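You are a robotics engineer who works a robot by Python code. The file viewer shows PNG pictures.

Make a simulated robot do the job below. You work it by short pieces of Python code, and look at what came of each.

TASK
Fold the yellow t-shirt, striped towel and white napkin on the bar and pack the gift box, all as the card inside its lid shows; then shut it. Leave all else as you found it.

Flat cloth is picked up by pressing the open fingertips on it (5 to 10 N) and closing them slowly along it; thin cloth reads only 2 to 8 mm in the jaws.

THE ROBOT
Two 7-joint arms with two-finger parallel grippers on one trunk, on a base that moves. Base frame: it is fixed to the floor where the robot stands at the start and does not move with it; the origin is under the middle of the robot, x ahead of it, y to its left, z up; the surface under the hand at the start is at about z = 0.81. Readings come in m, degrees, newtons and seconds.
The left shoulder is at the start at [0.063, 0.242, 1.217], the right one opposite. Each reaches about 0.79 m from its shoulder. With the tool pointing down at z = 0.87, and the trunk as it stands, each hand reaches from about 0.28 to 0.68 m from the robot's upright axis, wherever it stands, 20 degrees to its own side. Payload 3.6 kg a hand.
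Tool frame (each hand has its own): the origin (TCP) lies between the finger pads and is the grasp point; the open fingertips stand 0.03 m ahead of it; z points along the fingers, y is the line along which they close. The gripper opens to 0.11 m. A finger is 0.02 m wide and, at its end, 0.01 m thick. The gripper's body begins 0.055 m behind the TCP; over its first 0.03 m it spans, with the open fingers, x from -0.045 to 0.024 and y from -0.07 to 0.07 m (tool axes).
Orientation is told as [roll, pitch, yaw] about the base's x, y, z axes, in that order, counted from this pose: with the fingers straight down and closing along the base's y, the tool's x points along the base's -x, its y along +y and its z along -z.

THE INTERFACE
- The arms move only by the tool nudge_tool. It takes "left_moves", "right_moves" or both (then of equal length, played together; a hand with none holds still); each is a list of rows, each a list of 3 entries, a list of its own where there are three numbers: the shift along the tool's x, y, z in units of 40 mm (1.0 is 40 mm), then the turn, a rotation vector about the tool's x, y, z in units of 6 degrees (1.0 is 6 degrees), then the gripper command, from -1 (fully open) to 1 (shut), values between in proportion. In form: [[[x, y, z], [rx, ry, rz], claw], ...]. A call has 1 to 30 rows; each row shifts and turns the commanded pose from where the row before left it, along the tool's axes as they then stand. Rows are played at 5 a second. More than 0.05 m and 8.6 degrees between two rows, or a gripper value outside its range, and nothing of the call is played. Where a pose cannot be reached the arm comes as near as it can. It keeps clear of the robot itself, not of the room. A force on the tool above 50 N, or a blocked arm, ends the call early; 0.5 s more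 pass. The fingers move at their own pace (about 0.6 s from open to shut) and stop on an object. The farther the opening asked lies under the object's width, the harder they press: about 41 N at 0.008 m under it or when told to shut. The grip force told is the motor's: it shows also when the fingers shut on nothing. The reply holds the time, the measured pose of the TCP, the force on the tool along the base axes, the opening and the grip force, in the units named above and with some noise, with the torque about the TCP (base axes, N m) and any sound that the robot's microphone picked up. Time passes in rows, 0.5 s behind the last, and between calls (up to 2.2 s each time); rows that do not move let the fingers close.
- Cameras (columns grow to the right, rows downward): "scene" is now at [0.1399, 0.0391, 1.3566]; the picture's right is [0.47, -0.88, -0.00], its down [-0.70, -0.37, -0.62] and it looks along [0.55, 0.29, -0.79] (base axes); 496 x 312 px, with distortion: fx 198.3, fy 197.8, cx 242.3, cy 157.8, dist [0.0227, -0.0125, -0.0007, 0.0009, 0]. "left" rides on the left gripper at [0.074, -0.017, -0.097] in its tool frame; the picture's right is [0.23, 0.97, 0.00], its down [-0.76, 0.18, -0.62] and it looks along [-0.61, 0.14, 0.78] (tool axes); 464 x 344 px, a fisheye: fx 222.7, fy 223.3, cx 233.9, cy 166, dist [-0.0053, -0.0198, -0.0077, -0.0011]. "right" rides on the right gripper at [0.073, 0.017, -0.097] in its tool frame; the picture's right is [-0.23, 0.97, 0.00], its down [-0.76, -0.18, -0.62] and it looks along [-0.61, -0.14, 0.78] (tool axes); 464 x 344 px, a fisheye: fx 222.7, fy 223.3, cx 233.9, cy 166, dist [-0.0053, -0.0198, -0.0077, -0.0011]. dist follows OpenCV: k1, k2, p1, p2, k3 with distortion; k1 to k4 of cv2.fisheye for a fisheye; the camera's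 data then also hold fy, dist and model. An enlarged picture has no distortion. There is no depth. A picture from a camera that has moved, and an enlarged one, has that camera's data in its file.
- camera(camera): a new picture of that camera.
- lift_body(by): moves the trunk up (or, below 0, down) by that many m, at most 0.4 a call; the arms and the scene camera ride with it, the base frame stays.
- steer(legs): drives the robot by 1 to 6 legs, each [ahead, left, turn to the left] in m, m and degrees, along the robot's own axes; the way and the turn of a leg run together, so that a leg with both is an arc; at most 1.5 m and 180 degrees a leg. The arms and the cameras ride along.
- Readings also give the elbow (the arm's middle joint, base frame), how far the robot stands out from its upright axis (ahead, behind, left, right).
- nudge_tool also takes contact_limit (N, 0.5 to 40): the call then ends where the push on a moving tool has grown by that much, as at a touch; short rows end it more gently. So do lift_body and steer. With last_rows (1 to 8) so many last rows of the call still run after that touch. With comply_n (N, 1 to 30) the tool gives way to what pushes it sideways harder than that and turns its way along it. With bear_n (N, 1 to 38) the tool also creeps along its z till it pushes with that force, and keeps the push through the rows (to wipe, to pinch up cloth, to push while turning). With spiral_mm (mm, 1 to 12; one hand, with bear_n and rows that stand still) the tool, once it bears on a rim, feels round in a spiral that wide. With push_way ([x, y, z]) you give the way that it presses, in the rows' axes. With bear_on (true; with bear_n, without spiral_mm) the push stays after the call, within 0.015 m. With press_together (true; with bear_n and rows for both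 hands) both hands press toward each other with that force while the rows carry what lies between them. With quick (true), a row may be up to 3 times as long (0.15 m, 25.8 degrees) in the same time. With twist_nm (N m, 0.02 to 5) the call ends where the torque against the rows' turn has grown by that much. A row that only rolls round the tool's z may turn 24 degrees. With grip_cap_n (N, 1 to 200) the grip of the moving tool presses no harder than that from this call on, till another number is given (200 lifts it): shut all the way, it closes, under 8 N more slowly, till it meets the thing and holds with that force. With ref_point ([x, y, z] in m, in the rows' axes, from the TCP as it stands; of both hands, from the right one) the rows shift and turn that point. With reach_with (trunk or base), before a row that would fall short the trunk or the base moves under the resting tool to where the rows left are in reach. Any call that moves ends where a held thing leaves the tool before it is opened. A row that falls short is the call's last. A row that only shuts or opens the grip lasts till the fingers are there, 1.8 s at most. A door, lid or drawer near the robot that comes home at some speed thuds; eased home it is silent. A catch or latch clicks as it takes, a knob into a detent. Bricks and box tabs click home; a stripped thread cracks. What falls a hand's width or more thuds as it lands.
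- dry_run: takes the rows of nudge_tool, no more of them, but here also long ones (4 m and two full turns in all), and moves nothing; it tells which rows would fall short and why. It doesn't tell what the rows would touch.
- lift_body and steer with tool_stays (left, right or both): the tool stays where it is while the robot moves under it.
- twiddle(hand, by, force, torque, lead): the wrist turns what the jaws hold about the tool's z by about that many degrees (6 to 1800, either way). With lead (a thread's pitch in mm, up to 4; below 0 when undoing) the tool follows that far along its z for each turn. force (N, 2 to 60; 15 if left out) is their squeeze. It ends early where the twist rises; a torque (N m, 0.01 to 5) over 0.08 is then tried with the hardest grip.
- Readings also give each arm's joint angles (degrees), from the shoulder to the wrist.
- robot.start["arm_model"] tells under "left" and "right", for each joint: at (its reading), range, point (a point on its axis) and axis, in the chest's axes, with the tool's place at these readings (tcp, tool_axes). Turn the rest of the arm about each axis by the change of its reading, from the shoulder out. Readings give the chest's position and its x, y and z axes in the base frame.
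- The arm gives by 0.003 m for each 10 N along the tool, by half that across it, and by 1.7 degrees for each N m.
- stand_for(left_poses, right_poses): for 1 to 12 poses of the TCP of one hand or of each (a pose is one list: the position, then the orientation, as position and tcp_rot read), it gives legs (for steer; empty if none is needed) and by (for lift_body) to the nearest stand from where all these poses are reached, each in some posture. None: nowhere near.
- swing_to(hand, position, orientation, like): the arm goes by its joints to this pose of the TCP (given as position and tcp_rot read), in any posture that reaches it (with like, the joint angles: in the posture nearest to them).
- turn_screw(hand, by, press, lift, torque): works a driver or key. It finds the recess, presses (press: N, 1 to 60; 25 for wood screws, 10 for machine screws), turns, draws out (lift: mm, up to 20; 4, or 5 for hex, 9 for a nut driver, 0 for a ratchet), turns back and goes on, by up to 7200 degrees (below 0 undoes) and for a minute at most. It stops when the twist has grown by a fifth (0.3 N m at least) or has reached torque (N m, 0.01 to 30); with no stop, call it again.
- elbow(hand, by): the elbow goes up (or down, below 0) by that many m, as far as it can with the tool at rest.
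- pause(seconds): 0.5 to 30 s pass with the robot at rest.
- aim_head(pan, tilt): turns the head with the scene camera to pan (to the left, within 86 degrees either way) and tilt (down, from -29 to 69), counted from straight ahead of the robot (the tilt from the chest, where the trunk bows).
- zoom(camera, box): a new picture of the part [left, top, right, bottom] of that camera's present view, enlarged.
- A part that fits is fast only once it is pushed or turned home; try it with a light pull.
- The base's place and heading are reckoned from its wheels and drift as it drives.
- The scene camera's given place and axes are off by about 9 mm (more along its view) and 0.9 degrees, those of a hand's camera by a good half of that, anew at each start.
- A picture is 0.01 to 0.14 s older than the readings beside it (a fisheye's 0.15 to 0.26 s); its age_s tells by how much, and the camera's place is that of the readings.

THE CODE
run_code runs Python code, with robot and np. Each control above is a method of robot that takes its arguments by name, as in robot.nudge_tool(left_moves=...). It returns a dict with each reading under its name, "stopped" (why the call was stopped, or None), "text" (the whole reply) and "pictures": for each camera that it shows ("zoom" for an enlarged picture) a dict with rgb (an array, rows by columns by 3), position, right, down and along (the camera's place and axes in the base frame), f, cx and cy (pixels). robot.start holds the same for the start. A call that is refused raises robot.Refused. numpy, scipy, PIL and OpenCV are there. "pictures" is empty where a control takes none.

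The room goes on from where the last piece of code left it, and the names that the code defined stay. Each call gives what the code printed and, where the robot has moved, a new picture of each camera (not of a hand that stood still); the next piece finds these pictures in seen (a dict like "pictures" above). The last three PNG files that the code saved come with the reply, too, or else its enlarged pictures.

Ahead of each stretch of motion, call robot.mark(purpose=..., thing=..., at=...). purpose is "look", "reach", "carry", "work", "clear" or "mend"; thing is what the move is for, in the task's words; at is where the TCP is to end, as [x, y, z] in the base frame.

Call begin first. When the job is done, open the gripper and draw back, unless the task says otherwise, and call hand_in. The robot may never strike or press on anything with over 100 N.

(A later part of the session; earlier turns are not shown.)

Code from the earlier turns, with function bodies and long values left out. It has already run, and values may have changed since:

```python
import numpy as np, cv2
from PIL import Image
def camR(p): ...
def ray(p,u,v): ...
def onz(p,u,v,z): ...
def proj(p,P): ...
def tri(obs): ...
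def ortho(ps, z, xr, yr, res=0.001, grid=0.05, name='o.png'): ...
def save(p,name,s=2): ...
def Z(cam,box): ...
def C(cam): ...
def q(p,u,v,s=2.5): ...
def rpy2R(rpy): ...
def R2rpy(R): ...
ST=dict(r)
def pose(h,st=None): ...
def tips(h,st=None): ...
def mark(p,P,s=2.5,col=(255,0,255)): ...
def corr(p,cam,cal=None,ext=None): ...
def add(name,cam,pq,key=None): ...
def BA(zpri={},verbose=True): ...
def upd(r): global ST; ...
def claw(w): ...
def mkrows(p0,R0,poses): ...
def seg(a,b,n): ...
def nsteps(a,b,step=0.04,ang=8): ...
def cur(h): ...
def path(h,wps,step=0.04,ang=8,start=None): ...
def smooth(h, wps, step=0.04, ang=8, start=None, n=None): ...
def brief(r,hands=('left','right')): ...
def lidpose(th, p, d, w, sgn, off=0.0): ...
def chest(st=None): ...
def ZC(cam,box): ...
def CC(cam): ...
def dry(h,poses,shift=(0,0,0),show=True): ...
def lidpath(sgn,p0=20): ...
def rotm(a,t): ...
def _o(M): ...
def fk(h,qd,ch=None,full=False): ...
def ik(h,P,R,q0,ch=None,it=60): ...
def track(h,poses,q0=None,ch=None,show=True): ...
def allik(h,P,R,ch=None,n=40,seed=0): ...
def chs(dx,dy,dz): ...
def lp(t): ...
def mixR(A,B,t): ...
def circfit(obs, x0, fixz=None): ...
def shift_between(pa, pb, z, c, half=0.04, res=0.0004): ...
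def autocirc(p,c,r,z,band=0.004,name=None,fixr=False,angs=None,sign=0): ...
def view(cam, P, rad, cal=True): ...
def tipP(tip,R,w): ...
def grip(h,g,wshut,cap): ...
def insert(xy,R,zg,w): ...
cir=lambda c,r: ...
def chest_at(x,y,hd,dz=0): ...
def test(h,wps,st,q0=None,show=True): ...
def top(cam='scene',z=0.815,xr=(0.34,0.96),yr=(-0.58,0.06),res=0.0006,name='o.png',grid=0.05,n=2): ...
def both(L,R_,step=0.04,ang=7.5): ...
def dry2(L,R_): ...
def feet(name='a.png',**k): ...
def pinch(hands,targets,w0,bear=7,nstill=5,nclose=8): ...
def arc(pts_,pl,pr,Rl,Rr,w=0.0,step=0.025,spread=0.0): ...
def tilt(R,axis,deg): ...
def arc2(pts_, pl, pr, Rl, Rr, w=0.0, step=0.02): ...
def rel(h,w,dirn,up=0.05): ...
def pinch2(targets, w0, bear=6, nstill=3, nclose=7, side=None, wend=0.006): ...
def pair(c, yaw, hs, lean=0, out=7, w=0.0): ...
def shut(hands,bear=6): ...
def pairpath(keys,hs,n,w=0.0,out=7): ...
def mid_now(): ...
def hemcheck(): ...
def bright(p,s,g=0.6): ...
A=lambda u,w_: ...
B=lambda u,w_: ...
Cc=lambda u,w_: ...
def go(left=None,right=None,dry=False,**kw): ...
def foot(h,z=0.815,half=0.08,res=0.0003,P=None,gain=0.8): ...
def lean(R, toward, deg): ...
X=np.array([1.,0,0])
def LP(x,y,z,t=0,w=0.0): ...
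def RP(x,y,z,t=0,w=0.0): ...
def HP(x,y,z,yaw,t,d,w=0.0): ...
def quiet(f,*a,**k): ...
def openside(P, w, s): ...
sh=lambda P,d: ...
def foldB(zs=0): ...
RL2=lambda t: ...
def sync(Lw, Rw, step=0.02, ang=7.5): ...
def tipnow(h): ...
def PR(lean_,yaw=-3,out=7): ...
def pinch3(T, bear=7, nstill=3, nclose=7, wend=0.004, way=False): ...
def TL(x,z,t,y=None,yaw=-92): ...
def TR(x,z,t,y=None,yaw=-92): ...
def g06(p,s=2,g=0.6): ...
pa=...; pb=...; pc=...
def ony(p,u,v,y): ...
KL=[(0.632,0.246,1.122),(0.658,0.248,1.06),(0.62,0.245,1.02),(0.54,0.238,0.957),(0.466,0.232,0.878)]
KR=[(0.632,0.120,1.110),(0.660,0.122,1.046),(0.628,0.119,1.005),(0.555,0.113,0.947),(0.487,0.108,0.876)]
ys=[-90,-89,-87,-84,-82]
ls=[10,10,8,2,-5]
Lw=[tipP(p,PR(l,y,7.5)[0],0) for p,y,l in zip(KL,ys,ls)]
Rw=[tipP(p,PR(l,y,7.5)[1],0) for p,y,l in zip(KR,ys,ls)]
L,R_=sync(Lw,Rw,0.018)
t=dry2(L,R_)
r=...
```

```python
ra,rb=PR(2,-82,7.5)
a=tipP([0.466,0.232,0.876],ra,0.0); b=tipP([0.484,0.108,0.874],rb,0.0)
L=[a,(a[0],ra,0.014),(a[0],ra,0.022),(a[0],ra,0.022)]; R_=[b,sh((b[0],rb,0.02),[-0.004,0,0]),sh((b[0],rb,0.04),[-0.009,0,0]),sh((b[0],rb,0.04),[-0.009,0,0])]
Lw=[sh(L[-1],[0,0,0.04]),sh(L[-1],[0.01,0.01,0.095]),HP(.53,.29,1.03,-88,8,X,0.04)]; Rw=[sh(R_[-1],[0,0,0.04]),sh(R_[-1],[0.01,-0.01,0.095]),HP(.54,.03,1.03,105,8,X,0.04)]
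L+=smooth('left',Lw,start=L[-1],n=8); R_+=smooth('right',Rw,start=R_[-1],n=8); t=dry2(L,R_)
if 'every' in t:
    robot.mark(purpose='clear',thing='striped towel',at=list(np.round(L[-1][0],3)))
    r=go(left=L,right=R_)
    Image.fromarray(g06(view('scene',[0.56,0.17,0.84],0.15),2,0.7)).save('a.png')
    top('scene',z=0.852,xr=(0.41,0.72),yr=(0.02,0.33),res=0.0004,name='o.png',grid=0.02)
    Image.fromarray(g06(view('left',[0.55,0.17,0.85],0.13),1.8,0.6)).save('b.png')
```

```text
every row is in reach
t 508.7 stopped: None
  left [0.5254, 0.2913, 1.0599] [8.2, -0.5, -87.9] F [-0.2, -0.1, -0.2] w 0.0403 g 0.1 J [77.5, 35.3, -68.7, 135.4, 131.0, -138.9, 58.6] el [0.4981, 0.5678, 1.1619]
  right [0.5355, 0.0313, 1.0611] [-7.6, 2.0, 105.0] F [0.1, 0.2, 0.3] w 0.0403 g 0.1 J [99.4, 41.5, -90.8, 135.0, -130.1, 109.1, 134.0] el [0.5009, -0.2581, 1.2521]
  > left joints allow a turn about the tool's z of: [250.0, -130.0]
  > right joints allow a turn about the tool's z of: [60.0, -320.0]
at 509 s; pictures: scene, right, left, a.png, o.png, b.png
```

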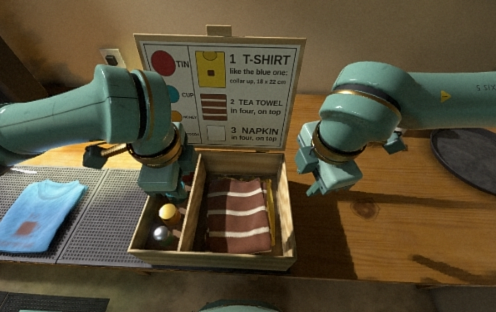

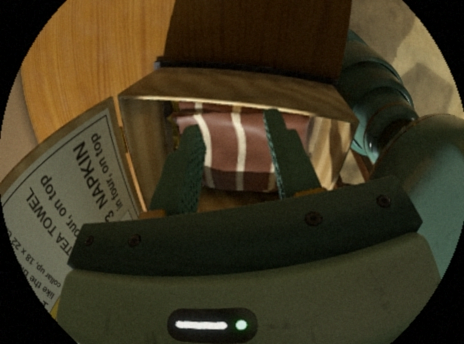

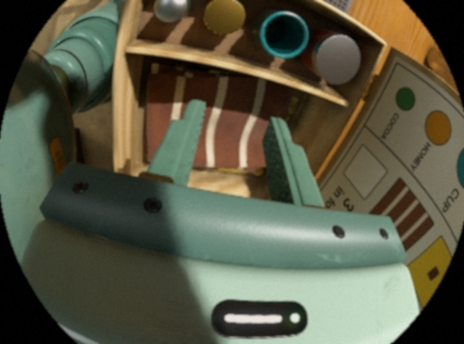

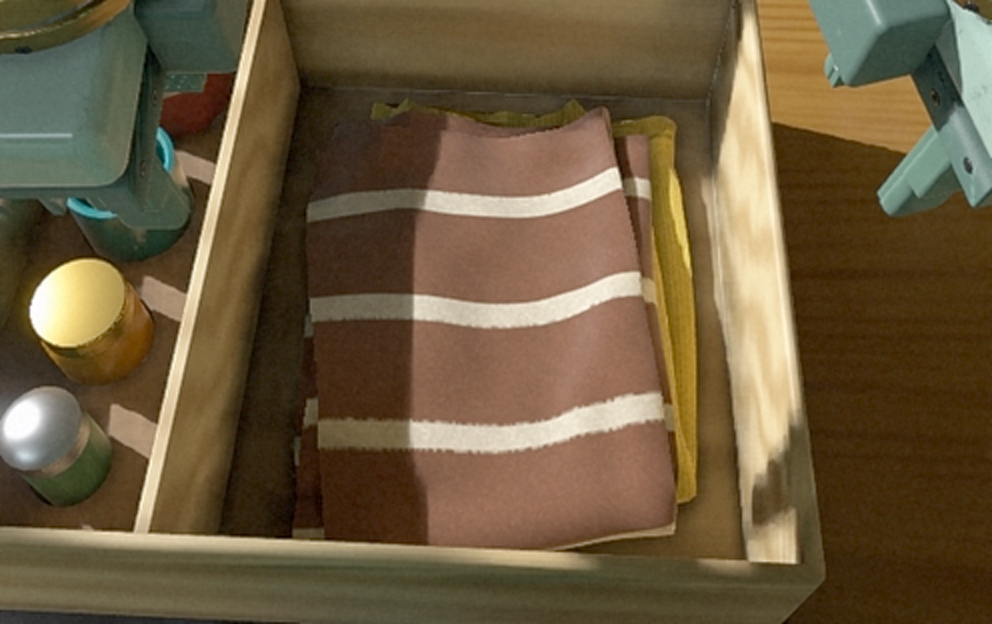

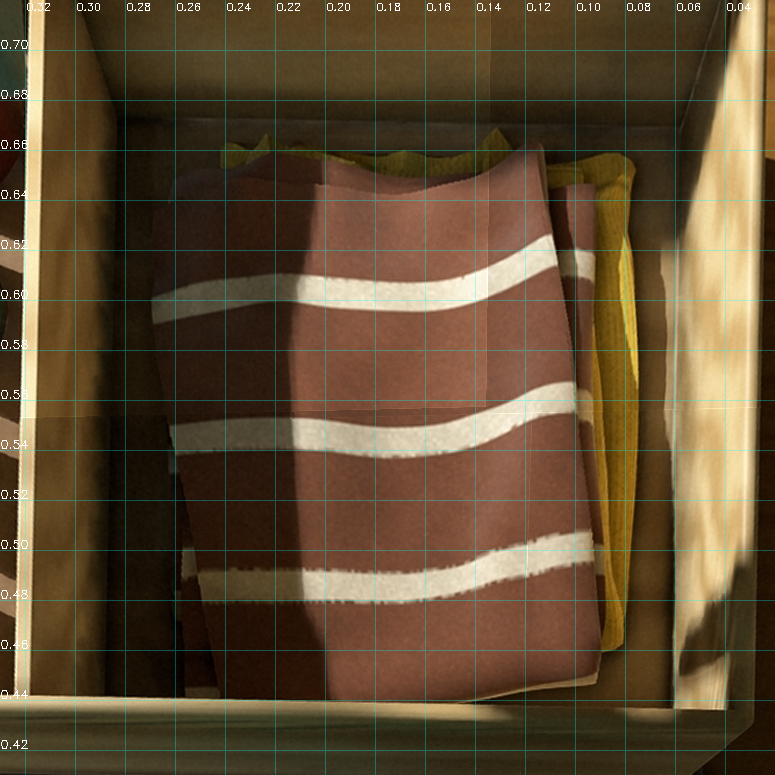

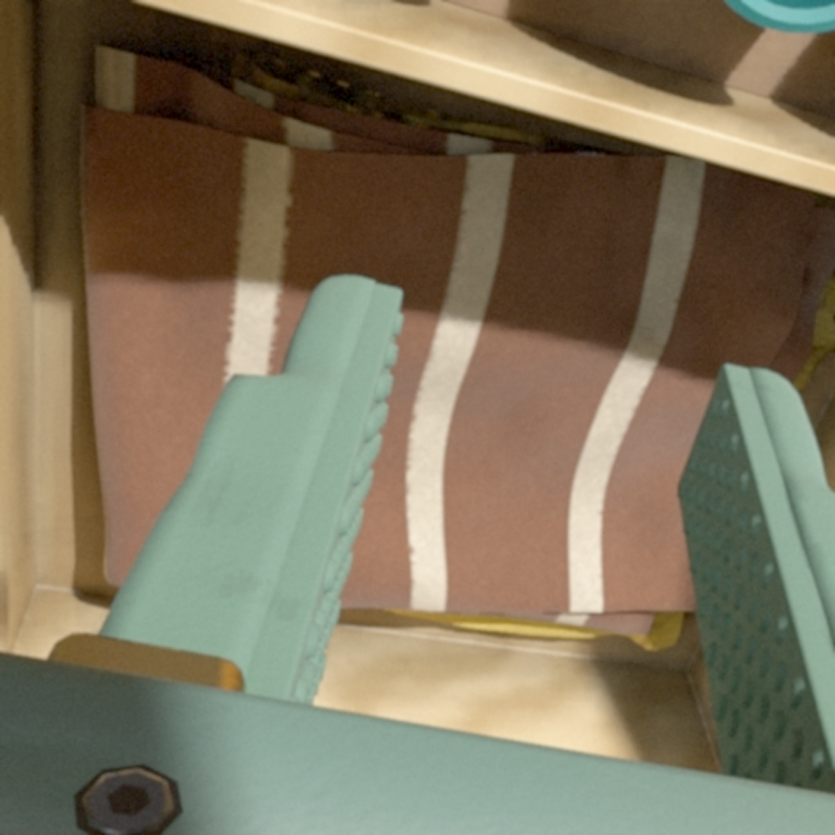

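```python
robot.mark(purpose='reach',thing='white napkin',at=[0.89,-0.22,0.84])
r=upd(robot.steer(legs=[[0.012,-0.455,-0.9]])); print(ST['robot x, y, heading'],r['stopped'],tipnow('left'),tipnow('right'))
pa=view('scene',[0.93,-0.28,0.85],0.10); save(pa,'a.png',2)
pb=view('left',[0.93,-0.28,0.85],0.10); save(pb,'b.png',2)
pc=view('right',[0.93,-0.28,0.85],0.10); save(pc,'c.png',2)
```

```text
[0.1954, -0.2753, -0.5] None [ 0.5453 -0.1598  1.03  ] [ 0.5492 -0.4193  1.0313]
at 512 s; pictures: scene, right, left, a.png, b.png, c.png
```

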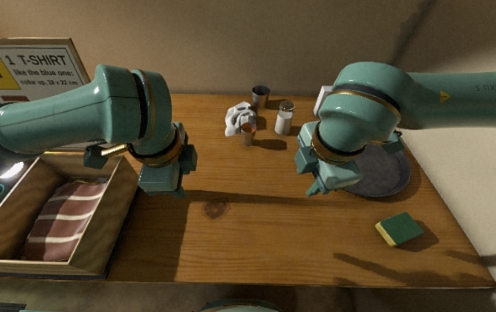

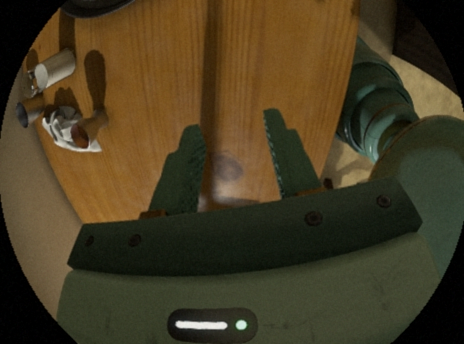

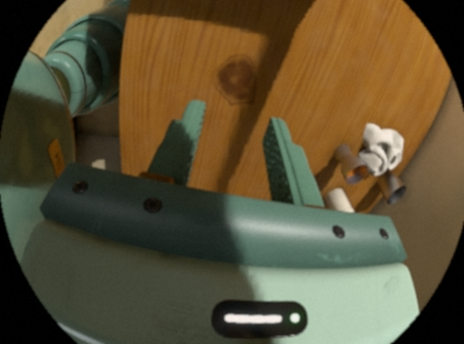

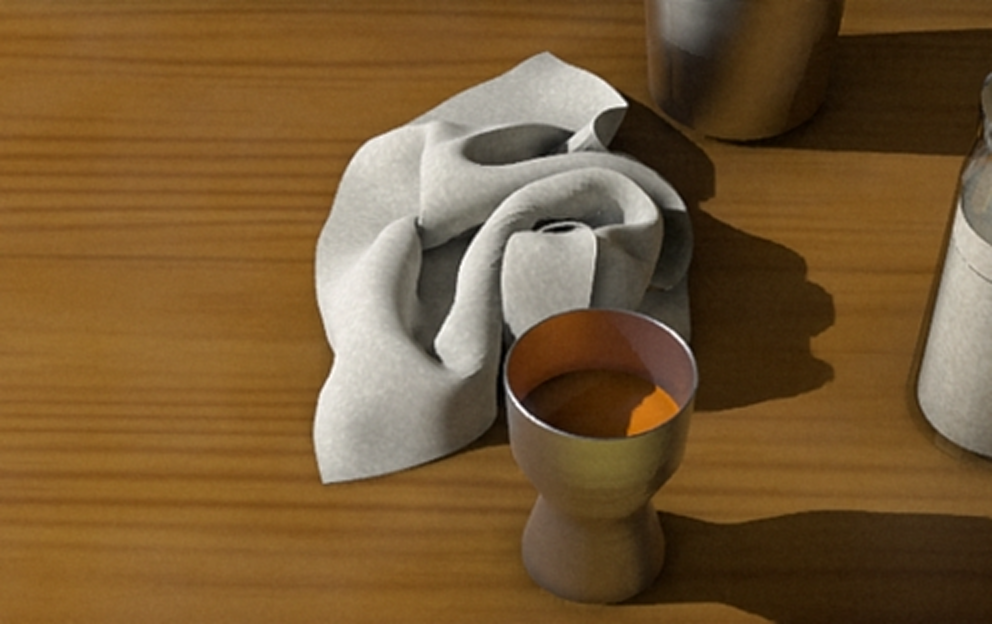

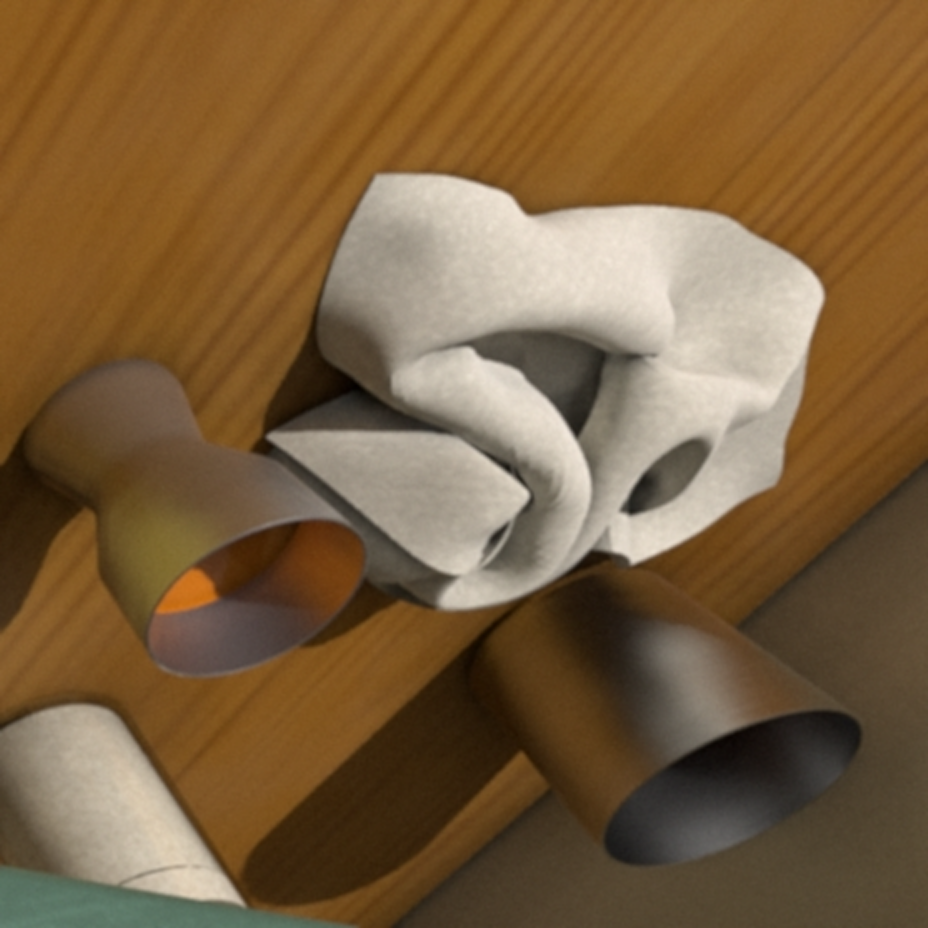

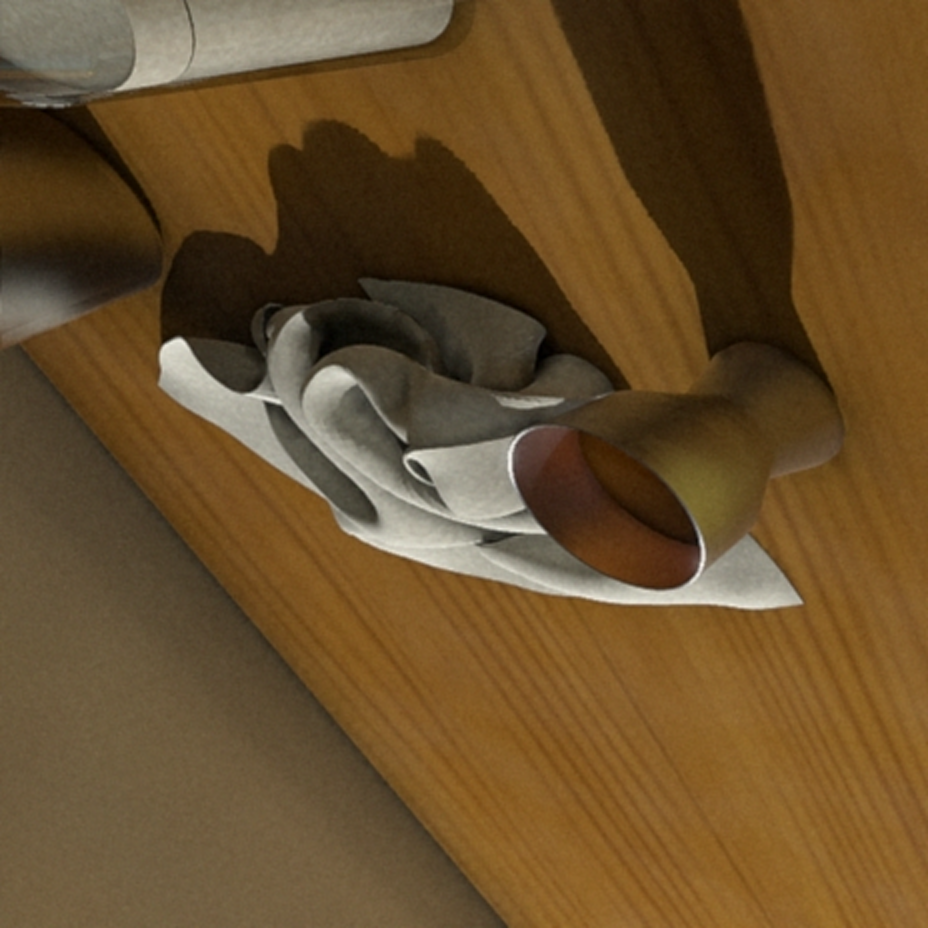

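```python
print('corner',tri([q(pa,324,483,2),q(pb,376,174,2),q(pc,802,603,2)]))
print('jig rim centre',tri([q(pa,601,373,2),q(pb,257,598,2),q(pc,607,507,2)]))
print('notch',tri([q(pa,335,355,2),q(pb,527,216,2)]))
print('hump',tri([q(pa,440,365,2),q(pb,397,368,2)]))
print('near edge',tri([q(pa,495,415,2),q(pb,320,330,2)]))
print('far corner',tri([q(pa,545,52,2),q(pb,778,483,2)]))
J=tri([q(pa,601,373,2),q(pb,257,598,2),q(pc,607,507,2)])[0]
print(np.linalg.norm(onz(*q(pa,503,373,2),J[2])-onz(*q(pa,699,373,2),J[2]))/2)
```

```text
corner (array([ 0.9056, -0.2176,  0.8011]), [0.0032, 0.002, 0.0015])
jig rim centre (array([ 0.877 , -0.3073,  0.8785]), [0.0029, 0.0017, 0.0015])
notch (array([ 0.9751, -0.2213,  0.793 ]), [0.0015, 0.0015])
hump (array([ 0.9348, -0.26  ,  0.8247]), [0.0023, 0.0023])
near edge (array([ 0.9651, -0.2784,  0.7715]), [0.0031, 0.0031])
far corner (array([ 1.1607, -0.2965,  0.7908]), [0.0014, 0.0014])
0.029667757314969033
at 512 s; pictures: none, as the robot has not moved
```

```python
Jc=np.array([0.865,-0.308]); Jtop=0.895; Jr=0.031
gx=np.array([[x,y,z] for x in np.linspace(-0.045,0.024,8) for y in np.linspace(-0.07,0.07,15) for z in (-0.055,-0.07,-0.085,-0.11)]+[[x,y,z] for x in(-0.012,0.012) for y in(-0.04,0.04) for z in np.linspace(-0.055,0.03,6)])
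def clear(P):
    X_=P[0]+gx@P[1].T; d=np.maximum(np.linalg.norm(X_[:,:2]-Jc,axis=1)-Jr,0); h=np.maximum(X_[:,2]-Jtop,0)
    return round(float(np.hypot(d,h).min()),3),round(float(X_[X_[:,2].argsort()][gx[X_[:,2].argsort()][:,2]<-0.05][0,2]-0.811),3)
pc0=np.array([0.915,-0.234])
for ang in(-45,-55,-65):
  for ln in(33,42):
    for cam in(0,180):
        d=np.array([np.cos(np.radians(ang)),np.sin(np.radians(ang))]); Rn=lean(rpy2R([0,0,ang-cam]),d,ln)
        P=tipP([*(pc0+0.012*d),0.816],Rn,0.034); H=tipP([*(pc0-0.03*d),0.88],Rn,0.034)
        mid=HP(.72,-.14,.98,(-88+ang-cam)/2,25,(1,-.3),0.034)
        res=[]
        for dz in(0,-0.12):
            s=np.array([0,0,dz]); ps=smooth('left',[sh(mid,-s),sh(H,-s),sh(P,-s)],0.05,9); t=dry('left',ps,show=False); res.append('ok' if 'every' in t else t[t.find('(row'):][:75])
        print(ang,ln,cam,clear(P),res)
```

```text
-45 33 0 (0.007, 0.063) ['(row 9: the arm is stretched; short by 0.003 m and 0.0 degrees; the last po', 'ok']
-45 33 180 (0.007, 0.052) ['(row 16: joint 7 at its end (1 is at the shoulder); short by 0.008 m and 2.', '(row 17: joint 7 at its end (1 is at the shoulder); short by 0.009 m and 1.']
-45 42 0 (0.012, 0.052) ['(row 10: the arm is stretched; short by 0.032 m and 0.0 degrees; the last p', 'ok']
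-45 42 180 (0.016, 0.038) ['(row 16: joint 7 at its end (1 is at the shoulder); short by 0.009 m and 2.', '(row 17: joint 7 at its end (1 is at the shoulder); short by 0.011 m and 1.']
-55 33 0 (0.014, 0.063) ['(row 9: the arm is stretched; short by 0.022 m and 1.0 degrees; the last po', '(row 10: the arm is stretched; short by 0.025 m and 0.0 degrees; the last p']
-55 33 180 (0.014, 0.052) ['(row 16: joint 7 at its end (1 is at the shoulder); short by 0.006 m and 2.', '(row 17: joint 7 at its end (1 is at the shoulder); short by 0.013 m and 4.']
-55 42 0 (0.014, 0.052) ['(row 9: the arm is stretched; short by 0.008 m and 1.0 degrees; the last po', 'ok']
-55 42 180 (0.014, 0.038) ['(row 16: joint 7 at its end (1 is at the shoulder); short by 0.009 m and 3.', '(row 17: joint 7 at its end (1 is at the shoulder); short by 0.018 m and 5.']
-65 33 0 (0.013, 0.063) ['(row 8: the arm is stretched; short by 0.005 m and 1.0 degrees; the last po', '(row 10: the arm is stretched; short by 0.017 m and 1.0 degrees; the last p']
-65 33 180 (0.013, 0.052) ['(row 16: joint 7 at its end (1 is at the shoulder); short by 0.004 m and 1.', '(row 17: joint 7 at its end (1 is at the shoulder); short by 0.01 m and 3.0']
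-65 42 0 (0.013, 0.052) ['(row 9: the arm is stretched; short by 0.037 m and 3.0 degrees; the last po', '(row 11: the arm is stretched; short by 0.038 m and 0.0 degrees; the last p']
-65 42 180 (0.013, 0.038) ['(row 16: joint 7 at its end (1 is at the shoulder); short by 0.009 m and 3.', '(row 17: joint 7 at its end (1 is at the shoulder); short by 0.016 m and 5.']
at 512 s; pictures: scene
```

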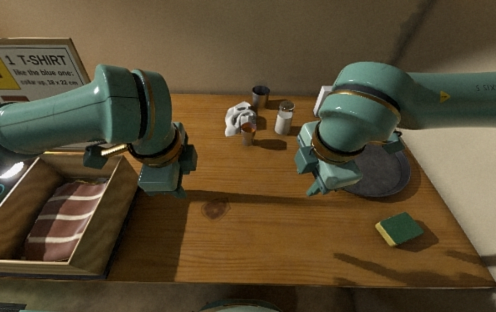

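```python
w_=0.03
gx=np.array([[x,y,z] for x in np.linspace(-0.045,0.024,8) for y in np.linspace(-0.07,0.07,15) for z in (-0.055,-0.07,-0.085,-0.11)]+[[x,s*(w_/2+(0.01 if z>0.011 else 0.022)),z] for x in(-0.012,0.012) for s in(-1,1) for z in np.linspace(-0.055,0.03,10)])
pc0=np.array([0.913,-0.231])
for ang,ln in[(-48,38),(-52,38),(-52,42),(-56,42)]:
    d=np.array([np.cos(np.radians(ang)),np.sin(np.radians(ang))]); Rn=lean(rpy2R([0,0,ang]),d,ln); print(ang,ln,clear(tipP([*(pc0+0.011*d),0.816],Rn,w_)))
robot.mark(purpose='reach',thing='white napkin',at=[0.895,-0.215,0.84])
r=upd(robot.lift_body(by=-0.11)); print(r['stopped'],ST['chest position'],ST['chest axes'],tipnow('left'),tipnow('right'))
ang,ln=-52,38; d=np.array([np.cos(np.radians(ang)),np.sin(np.radians(ang))]); Rn=lean(rpy2R([0,0,ang]),d,ln)
H=tipP([*(pc0-0.05*d),0.872],Rn,w_); P=tipP([*(pc0+0.011*d),0.812],Rn,w_)
L=smooth('left',[HP(.72,-.145,.93,-70,25,(1,-.4),w_),H],0.03); t=dry('left',L+seg(H,P,3)); print(min(clear(p)[0] for p in L))
```

```text
-48 38 (0.015, 0.057)
-52 38 (0.018, 0.057)
-52 42 (0.021, 0.052)
-56 42 (0.025, 0.052)
None [0.2709, -0.2793, 1.129] [[0.9789, -0.0105, -0.2041], [0.0107, 0.9999, 0.0], [0.2041, -0.0022, 0.979]] [ 0.5439 -0.1612  0.9214] [ 0.5474 -0.4201  0.922 ]
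every row is in reach
0.063
at 514 s; pictures: scene, right, left
```

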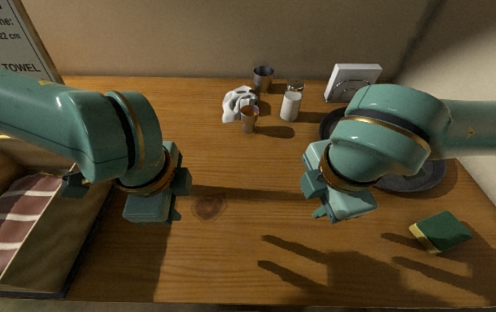

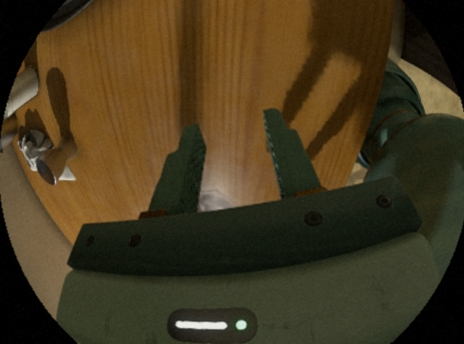

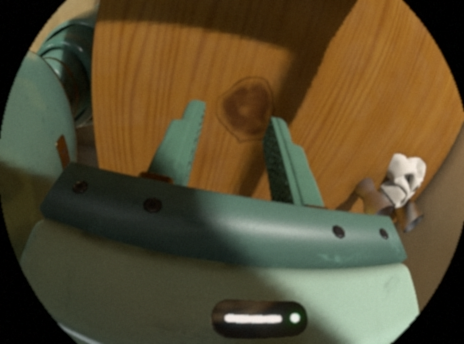

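```python
for ang,ln in[(-68,36),(-63,38),(-58,40),(-54,40)]:
    d=np.array([np.cos(np.radians(ang)),np.sin(np.radians(ang))]); Rn=lean(rpy2R([0,0,ang]),d,ln)
    H=tipP([*(pc0-0.045*d),0.868],Rn,w_); P=tipP([*(pc0+0.011*d+[0.008,0]),0.81],Rn,w_)
    L=smooth('left',[HP(.72,-.165,.925,-75,25,(1,-.5),w_),H],0.03); t=dry('left',L+seg(H,P,3)); print(ang,ln,clear(tipP([*(pc0+0.011*d),0.816],Rn,w_)))
    if 'every' in t: break
if 'every' in t:
    r=go(left=L)
    pb=view('left',[0.89,-0.26,0.84],0.08); save(pb,'b.png',2); pa=view('scene',[0.89,-0.26,0.84],0.08); save(pa,'a.png',2)
    Image.fromarray(cv2.resize(foot('left',z=0.814,P=[0.9,-0.25,0.814]),(800,800))).save('c.png')
```

```text
left hand would fall short: row 16 (row 16: the arm is stretched; short by 0.005 m and 0.0 degrees; the last pose is in reach with the trunk moved by -0.1 m; with reach_with the robot looks for a place from which the rows are in reach)
-68 36 (0.027, 0.06)
every row is in reach
-63 38 (0.027, 0.057)
t 516.8 stopped: None
  left [0.8856, -0.172, 0.8899] [-0.1, -38.1, -62.5] F [-0.1, 1.0, -0.1] w 0.0301 g 0.0 J [84.9, 25.9, -73.8, 61.5, 111.6, -67.4, -16.1] el [0.5769, 0.0701, 1.048]
  > left joints allow a turn about the tool's z of: [160.0, -210.0]
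at 517 s; pictures: scene, left, b.png, a.png, c.png
```

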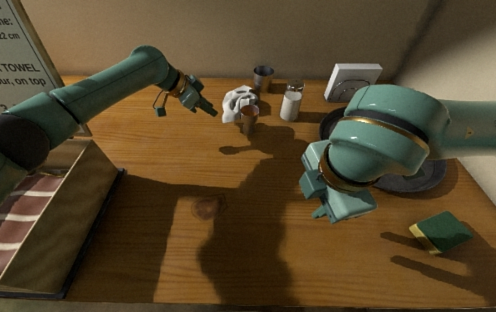

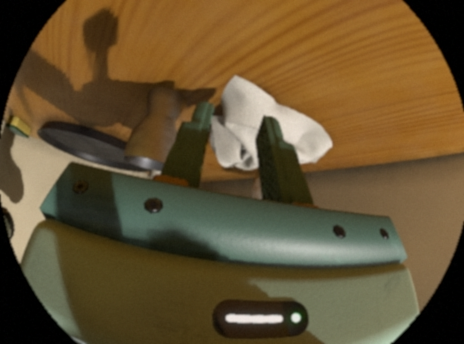

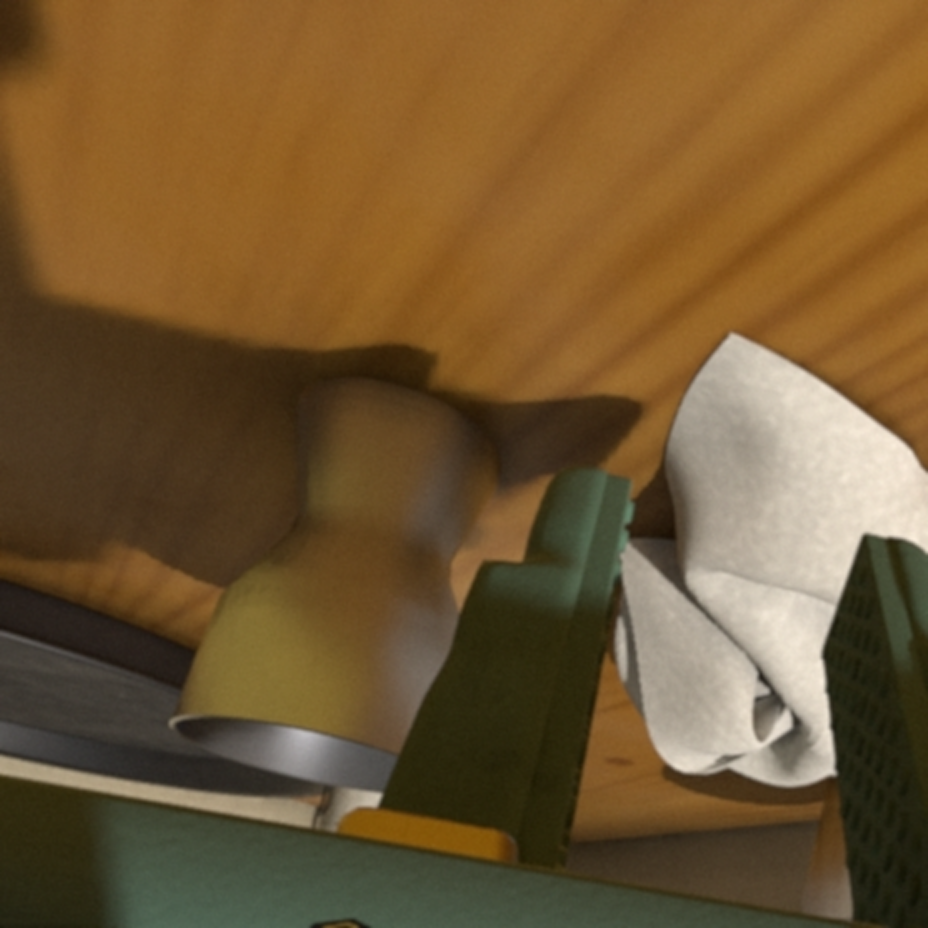

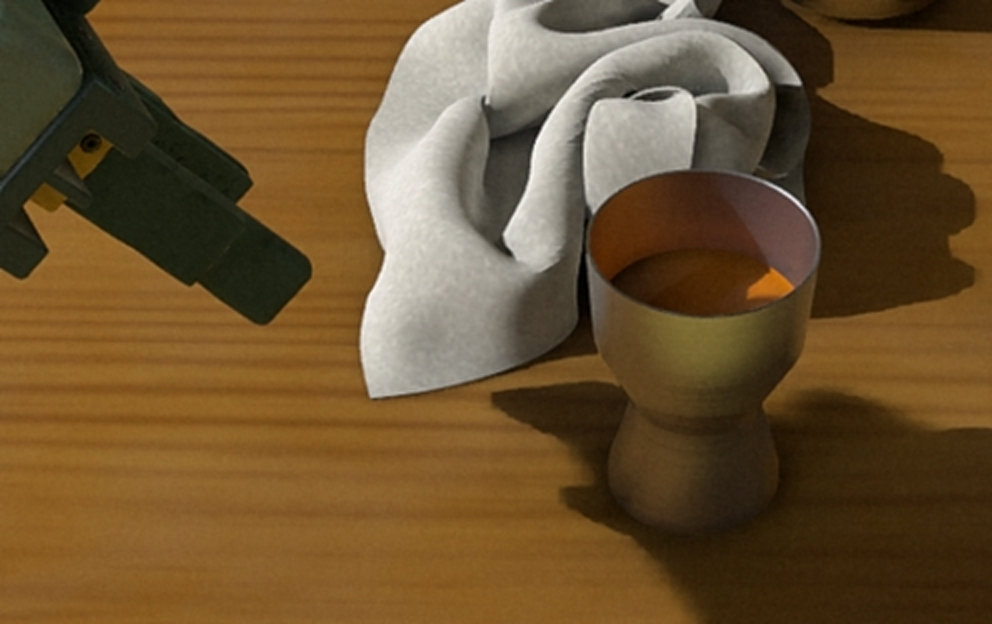

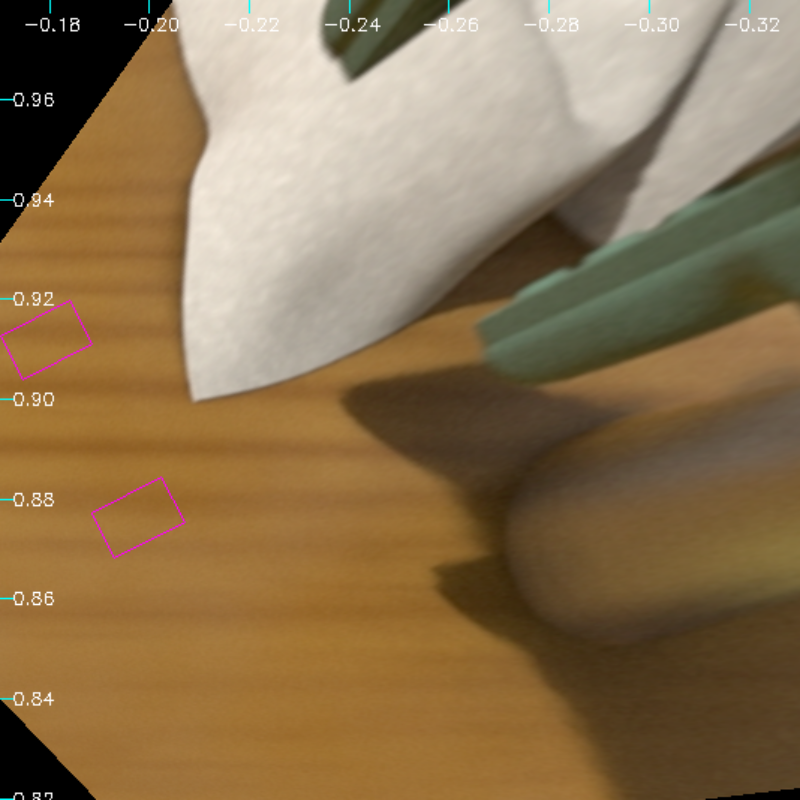

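```python
Jc=np.array([0.873,-0.297]); tp=np.array([0.928,-0.230])
print(clear(tipP([*tp,0.816],Rn,w_)))
L=smooth('left',[tipP([*(tp-0.008*d),0.845],Rn,w_),tipP([*tp,0.828],Rn,w_)],0.018); t=dry('left',L+[tipP([*tp,0.811],Rn,w_)]); print(min(clear(p)[0] for p in L))
if 'every' in t:
    go(left=L)
    r=pinch3(dict(left=([*tp,0.822],Rn,w_,0)),bear=6,way=True); print(r['stopped'])
    if r['stopped']: shut(['left'])
    save(view('left',tipnow('left'),0.05),'a.png',1.5); save(view('scene',[0.89,-0.26,0.84],0.08),'b.png',1.5)
```

```text
(0.027, 0.057)
every row is in reach
0.029
t 518.2 stopped: None
  left [0.919, -0.2143, 0.851] [0.0, -37.6, -63.2] F [0.0, 0.9, 0.0] w 0.0301 g 0.0 J [84.2, 9.3, -70.7, 34.8, 112.4, -66.8, -30.1] el [0.594, -0.0179, 1.0401]
  > left joints allow a turn about the tool's z of: [140.0, -210.0]
t 526.2 stopped: None
  left [0.9203, -0.2136, 0.8373] [-0.2, -38.5, -62.6] F [-0.5, 1.5, 6.0] w 0.0018 g 16.9 J [82.9, 7.7, -69.0, 30.9, 112.4, -65.5, -34.0] el [0.593, -0.0259, 1.034]
  > left joints allow a turn about the tool's z of: [140.0, -210.0]
None
at 526 s; pictures: scene, left, a.png, b.png
```

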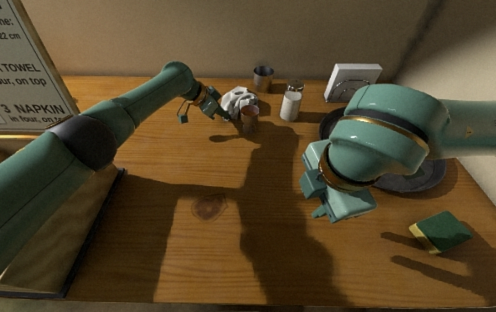

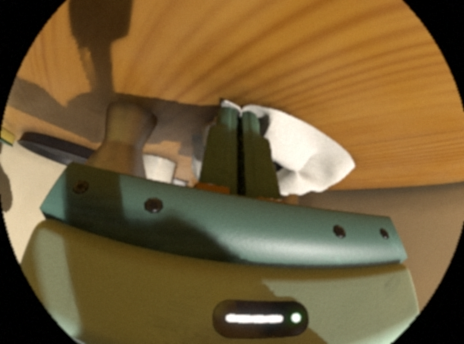

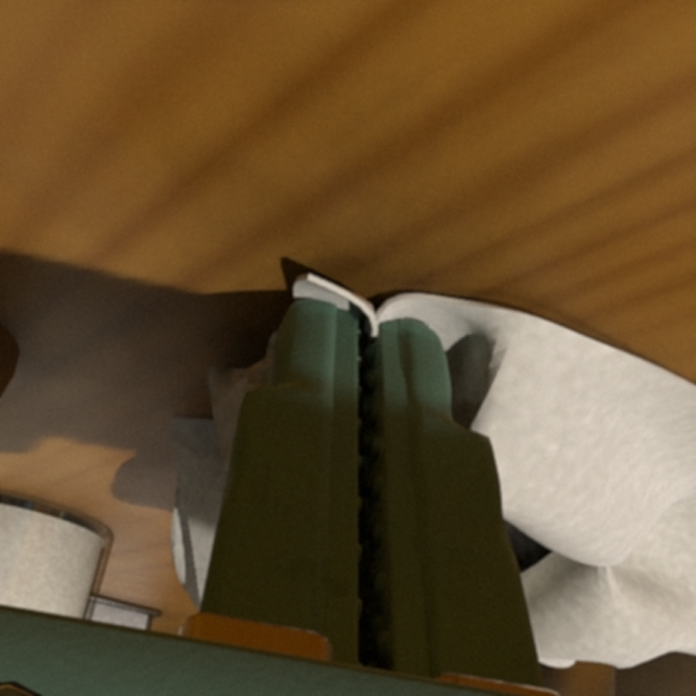

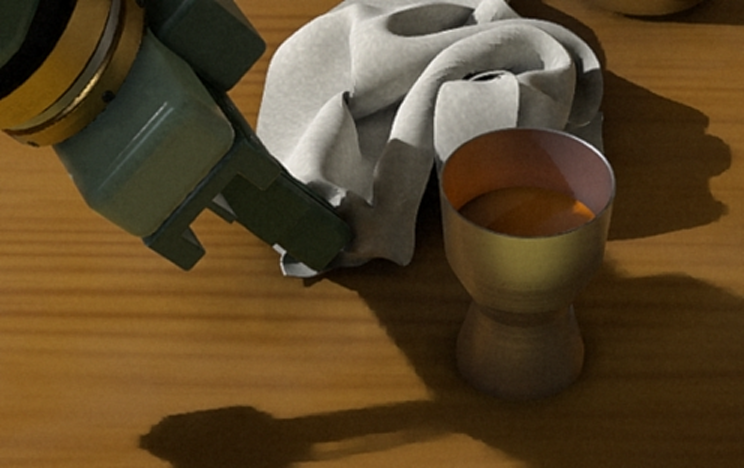

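```python
def NP(x,y,z,ang,ln,w=0.0): return HP(x,y,z,ang,ln,(np.cos(np.radians(ang)),np.sin(np.radians(ang))),w)
Lw=[NP(.924,-.22,.845,-62,38),NP(.918,-.20,.895,-48,38),NP(.905,-.16,.96,-22,38),NP(.89,-.145,1.02,-8,40)]
L=smooth('left',Lw,0.018); t=dry('left',L); print(min(clear(p)[0] for p in L),[round(float((p[0]-p[1][:,2]*0.19)[1]),3) for p in L])
if 'every' in t:
    robot.mark(purpose='carry',thing='white napkin',at=list(np.round(L[-1][0],3)))
    r=go(left=[cur('left')]+L)
    save(view('scene',[0.92,-0.22,0.9],0.17),'b.png',2)
```

```text
every row is in reach
0.032 [-0.105, -0.101, -0.1, -0.1, -0.099, -0.1, -0.101, -0.102, -0.104, -0.109, -0.112, -0.115, -0.12, -0.125]
t 529.6 stopped: None
  left [0.87, -0.1434, 1.0403] [0.6, -39.9, -8.7] F [0.1, -0.2, -0.3] w 0.0018 g 16.7 J [106.4, 32.1, -85.8, 89.3, 87.0, -84.9, 77.7] el [0.5731, 0.1, 1.1511]
  > left joints allow a turn about the tool's z of: [250.0, -90.0]
at 530 s; pictures: scene, left, b.png
```

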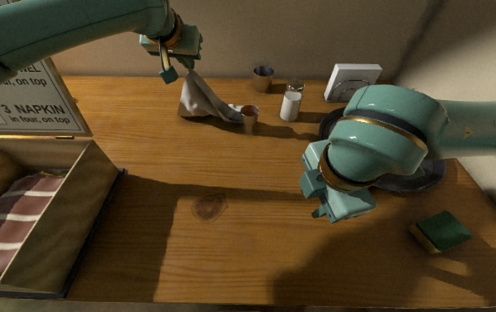

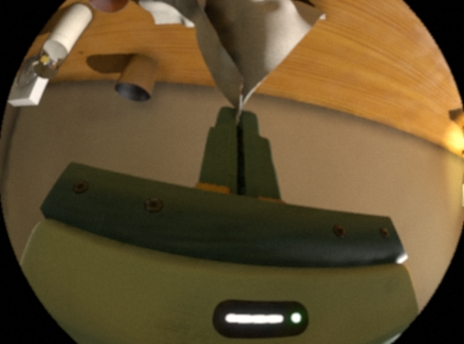

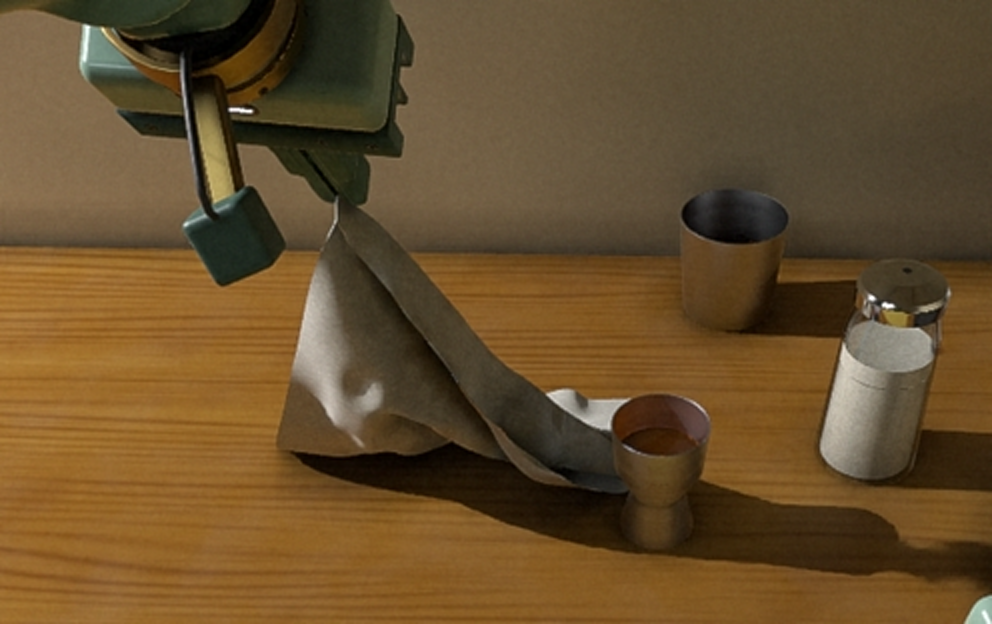

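```python
robot.mark(purpose='carry',thing='white napkin',at=[0.85,-0.14,1.26])
r=upd(robot.lift_body(by=0.11)); print(r['stopped'],ST['chest position'],tipnow('left'),tipnow('right'))
L=smooth('left',[NP(.885,-.145,1.19,-8,42),NP(.87,-.15,1.245,-8,45)],0.02); t=dry('left',L)
if 'every' in t: r=go(left=L)
save(view('scene',[0.88,-0.2,1.0],0.25),'b.png',2)
```

```text
None [0.2369, -0.2788, 1.2392] [ 0.8904 -0.1461  1.1257] [ 0.55   -0.4196  1.0302]
every row is in reach
t 533.6 stopped: None
  left [0.8496, -0.1471, 1.2678] [0.1, -44.4, -8.3] F [-0.1, 0.0, -0.4] w 0.0018 g 16.7 J [100.8, 25.4, -65.5, 80.1, 90.0, -102.1, 73.5] el [0.55, 0.0689, 1.274]
  > left joints allow a turn about the tool's z of: [240.0, -100.0]
at 534 s; pictures: scene, right, left, b.png
```

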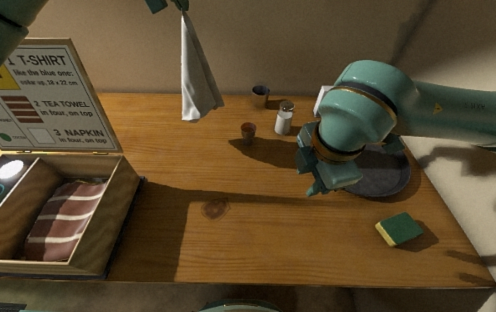

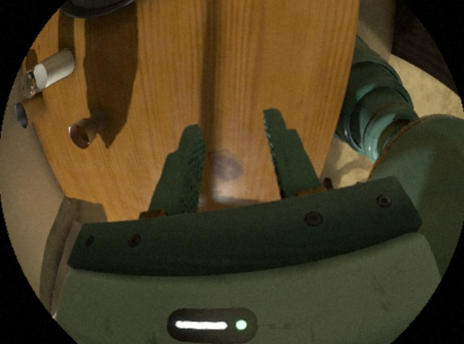

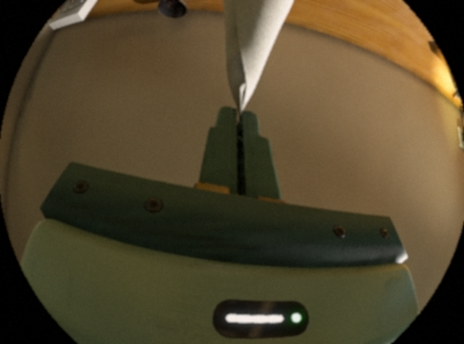

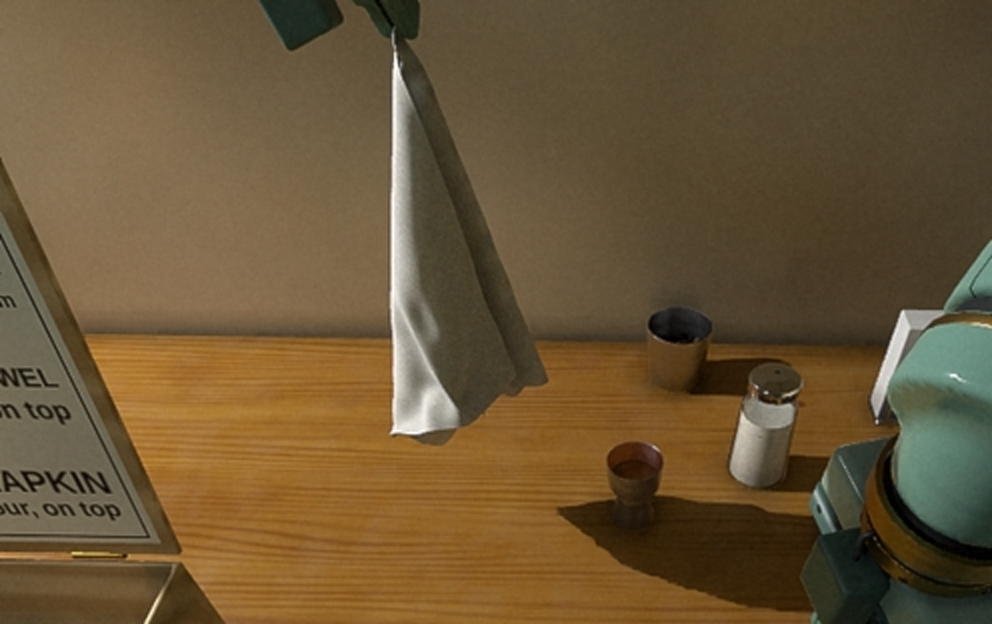

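```python
L=smooth('left',[NP(.75,-.15,1.255,-5,38),NP(.63,-.17,1.255,0,30)],0.025); t=dry('left',L)
if 'every' in t:
    robot.mark(purpose='carry',thing='white napkin',at=list(np.round(L[-1][0],3)))
    r=go(left=L)
    pa=view('scene',[0.63,-0.17,1.03],0.16); save(pa,'a.png',2.2)
    pb=view('right',[0.63,-0.17,0.95],0.14); save(pb,'b.png',2)
    pc=view('left',[0.63,-0.17,1.0],0.12); save(pc,'c.png',1.6)
```

```text
every row is in reach
t 538.3 stopped: None
  left [0.6142, -0.1705, 1.2796] [-0.1, -30.4, 0.4] F [0.1, -0.1, -0.4] w 0.0018 g 16.9 J [126.6, 34.1, -81.2, 118.4, 136.1, -121.4, 127.2] el [0.494, 0.1109, 1.381]
  > left joints allow a turn about the tool's z of: [330.0, -80.0]
at 539 s; pictures: scene, left, a.png, b.png, c.png
```

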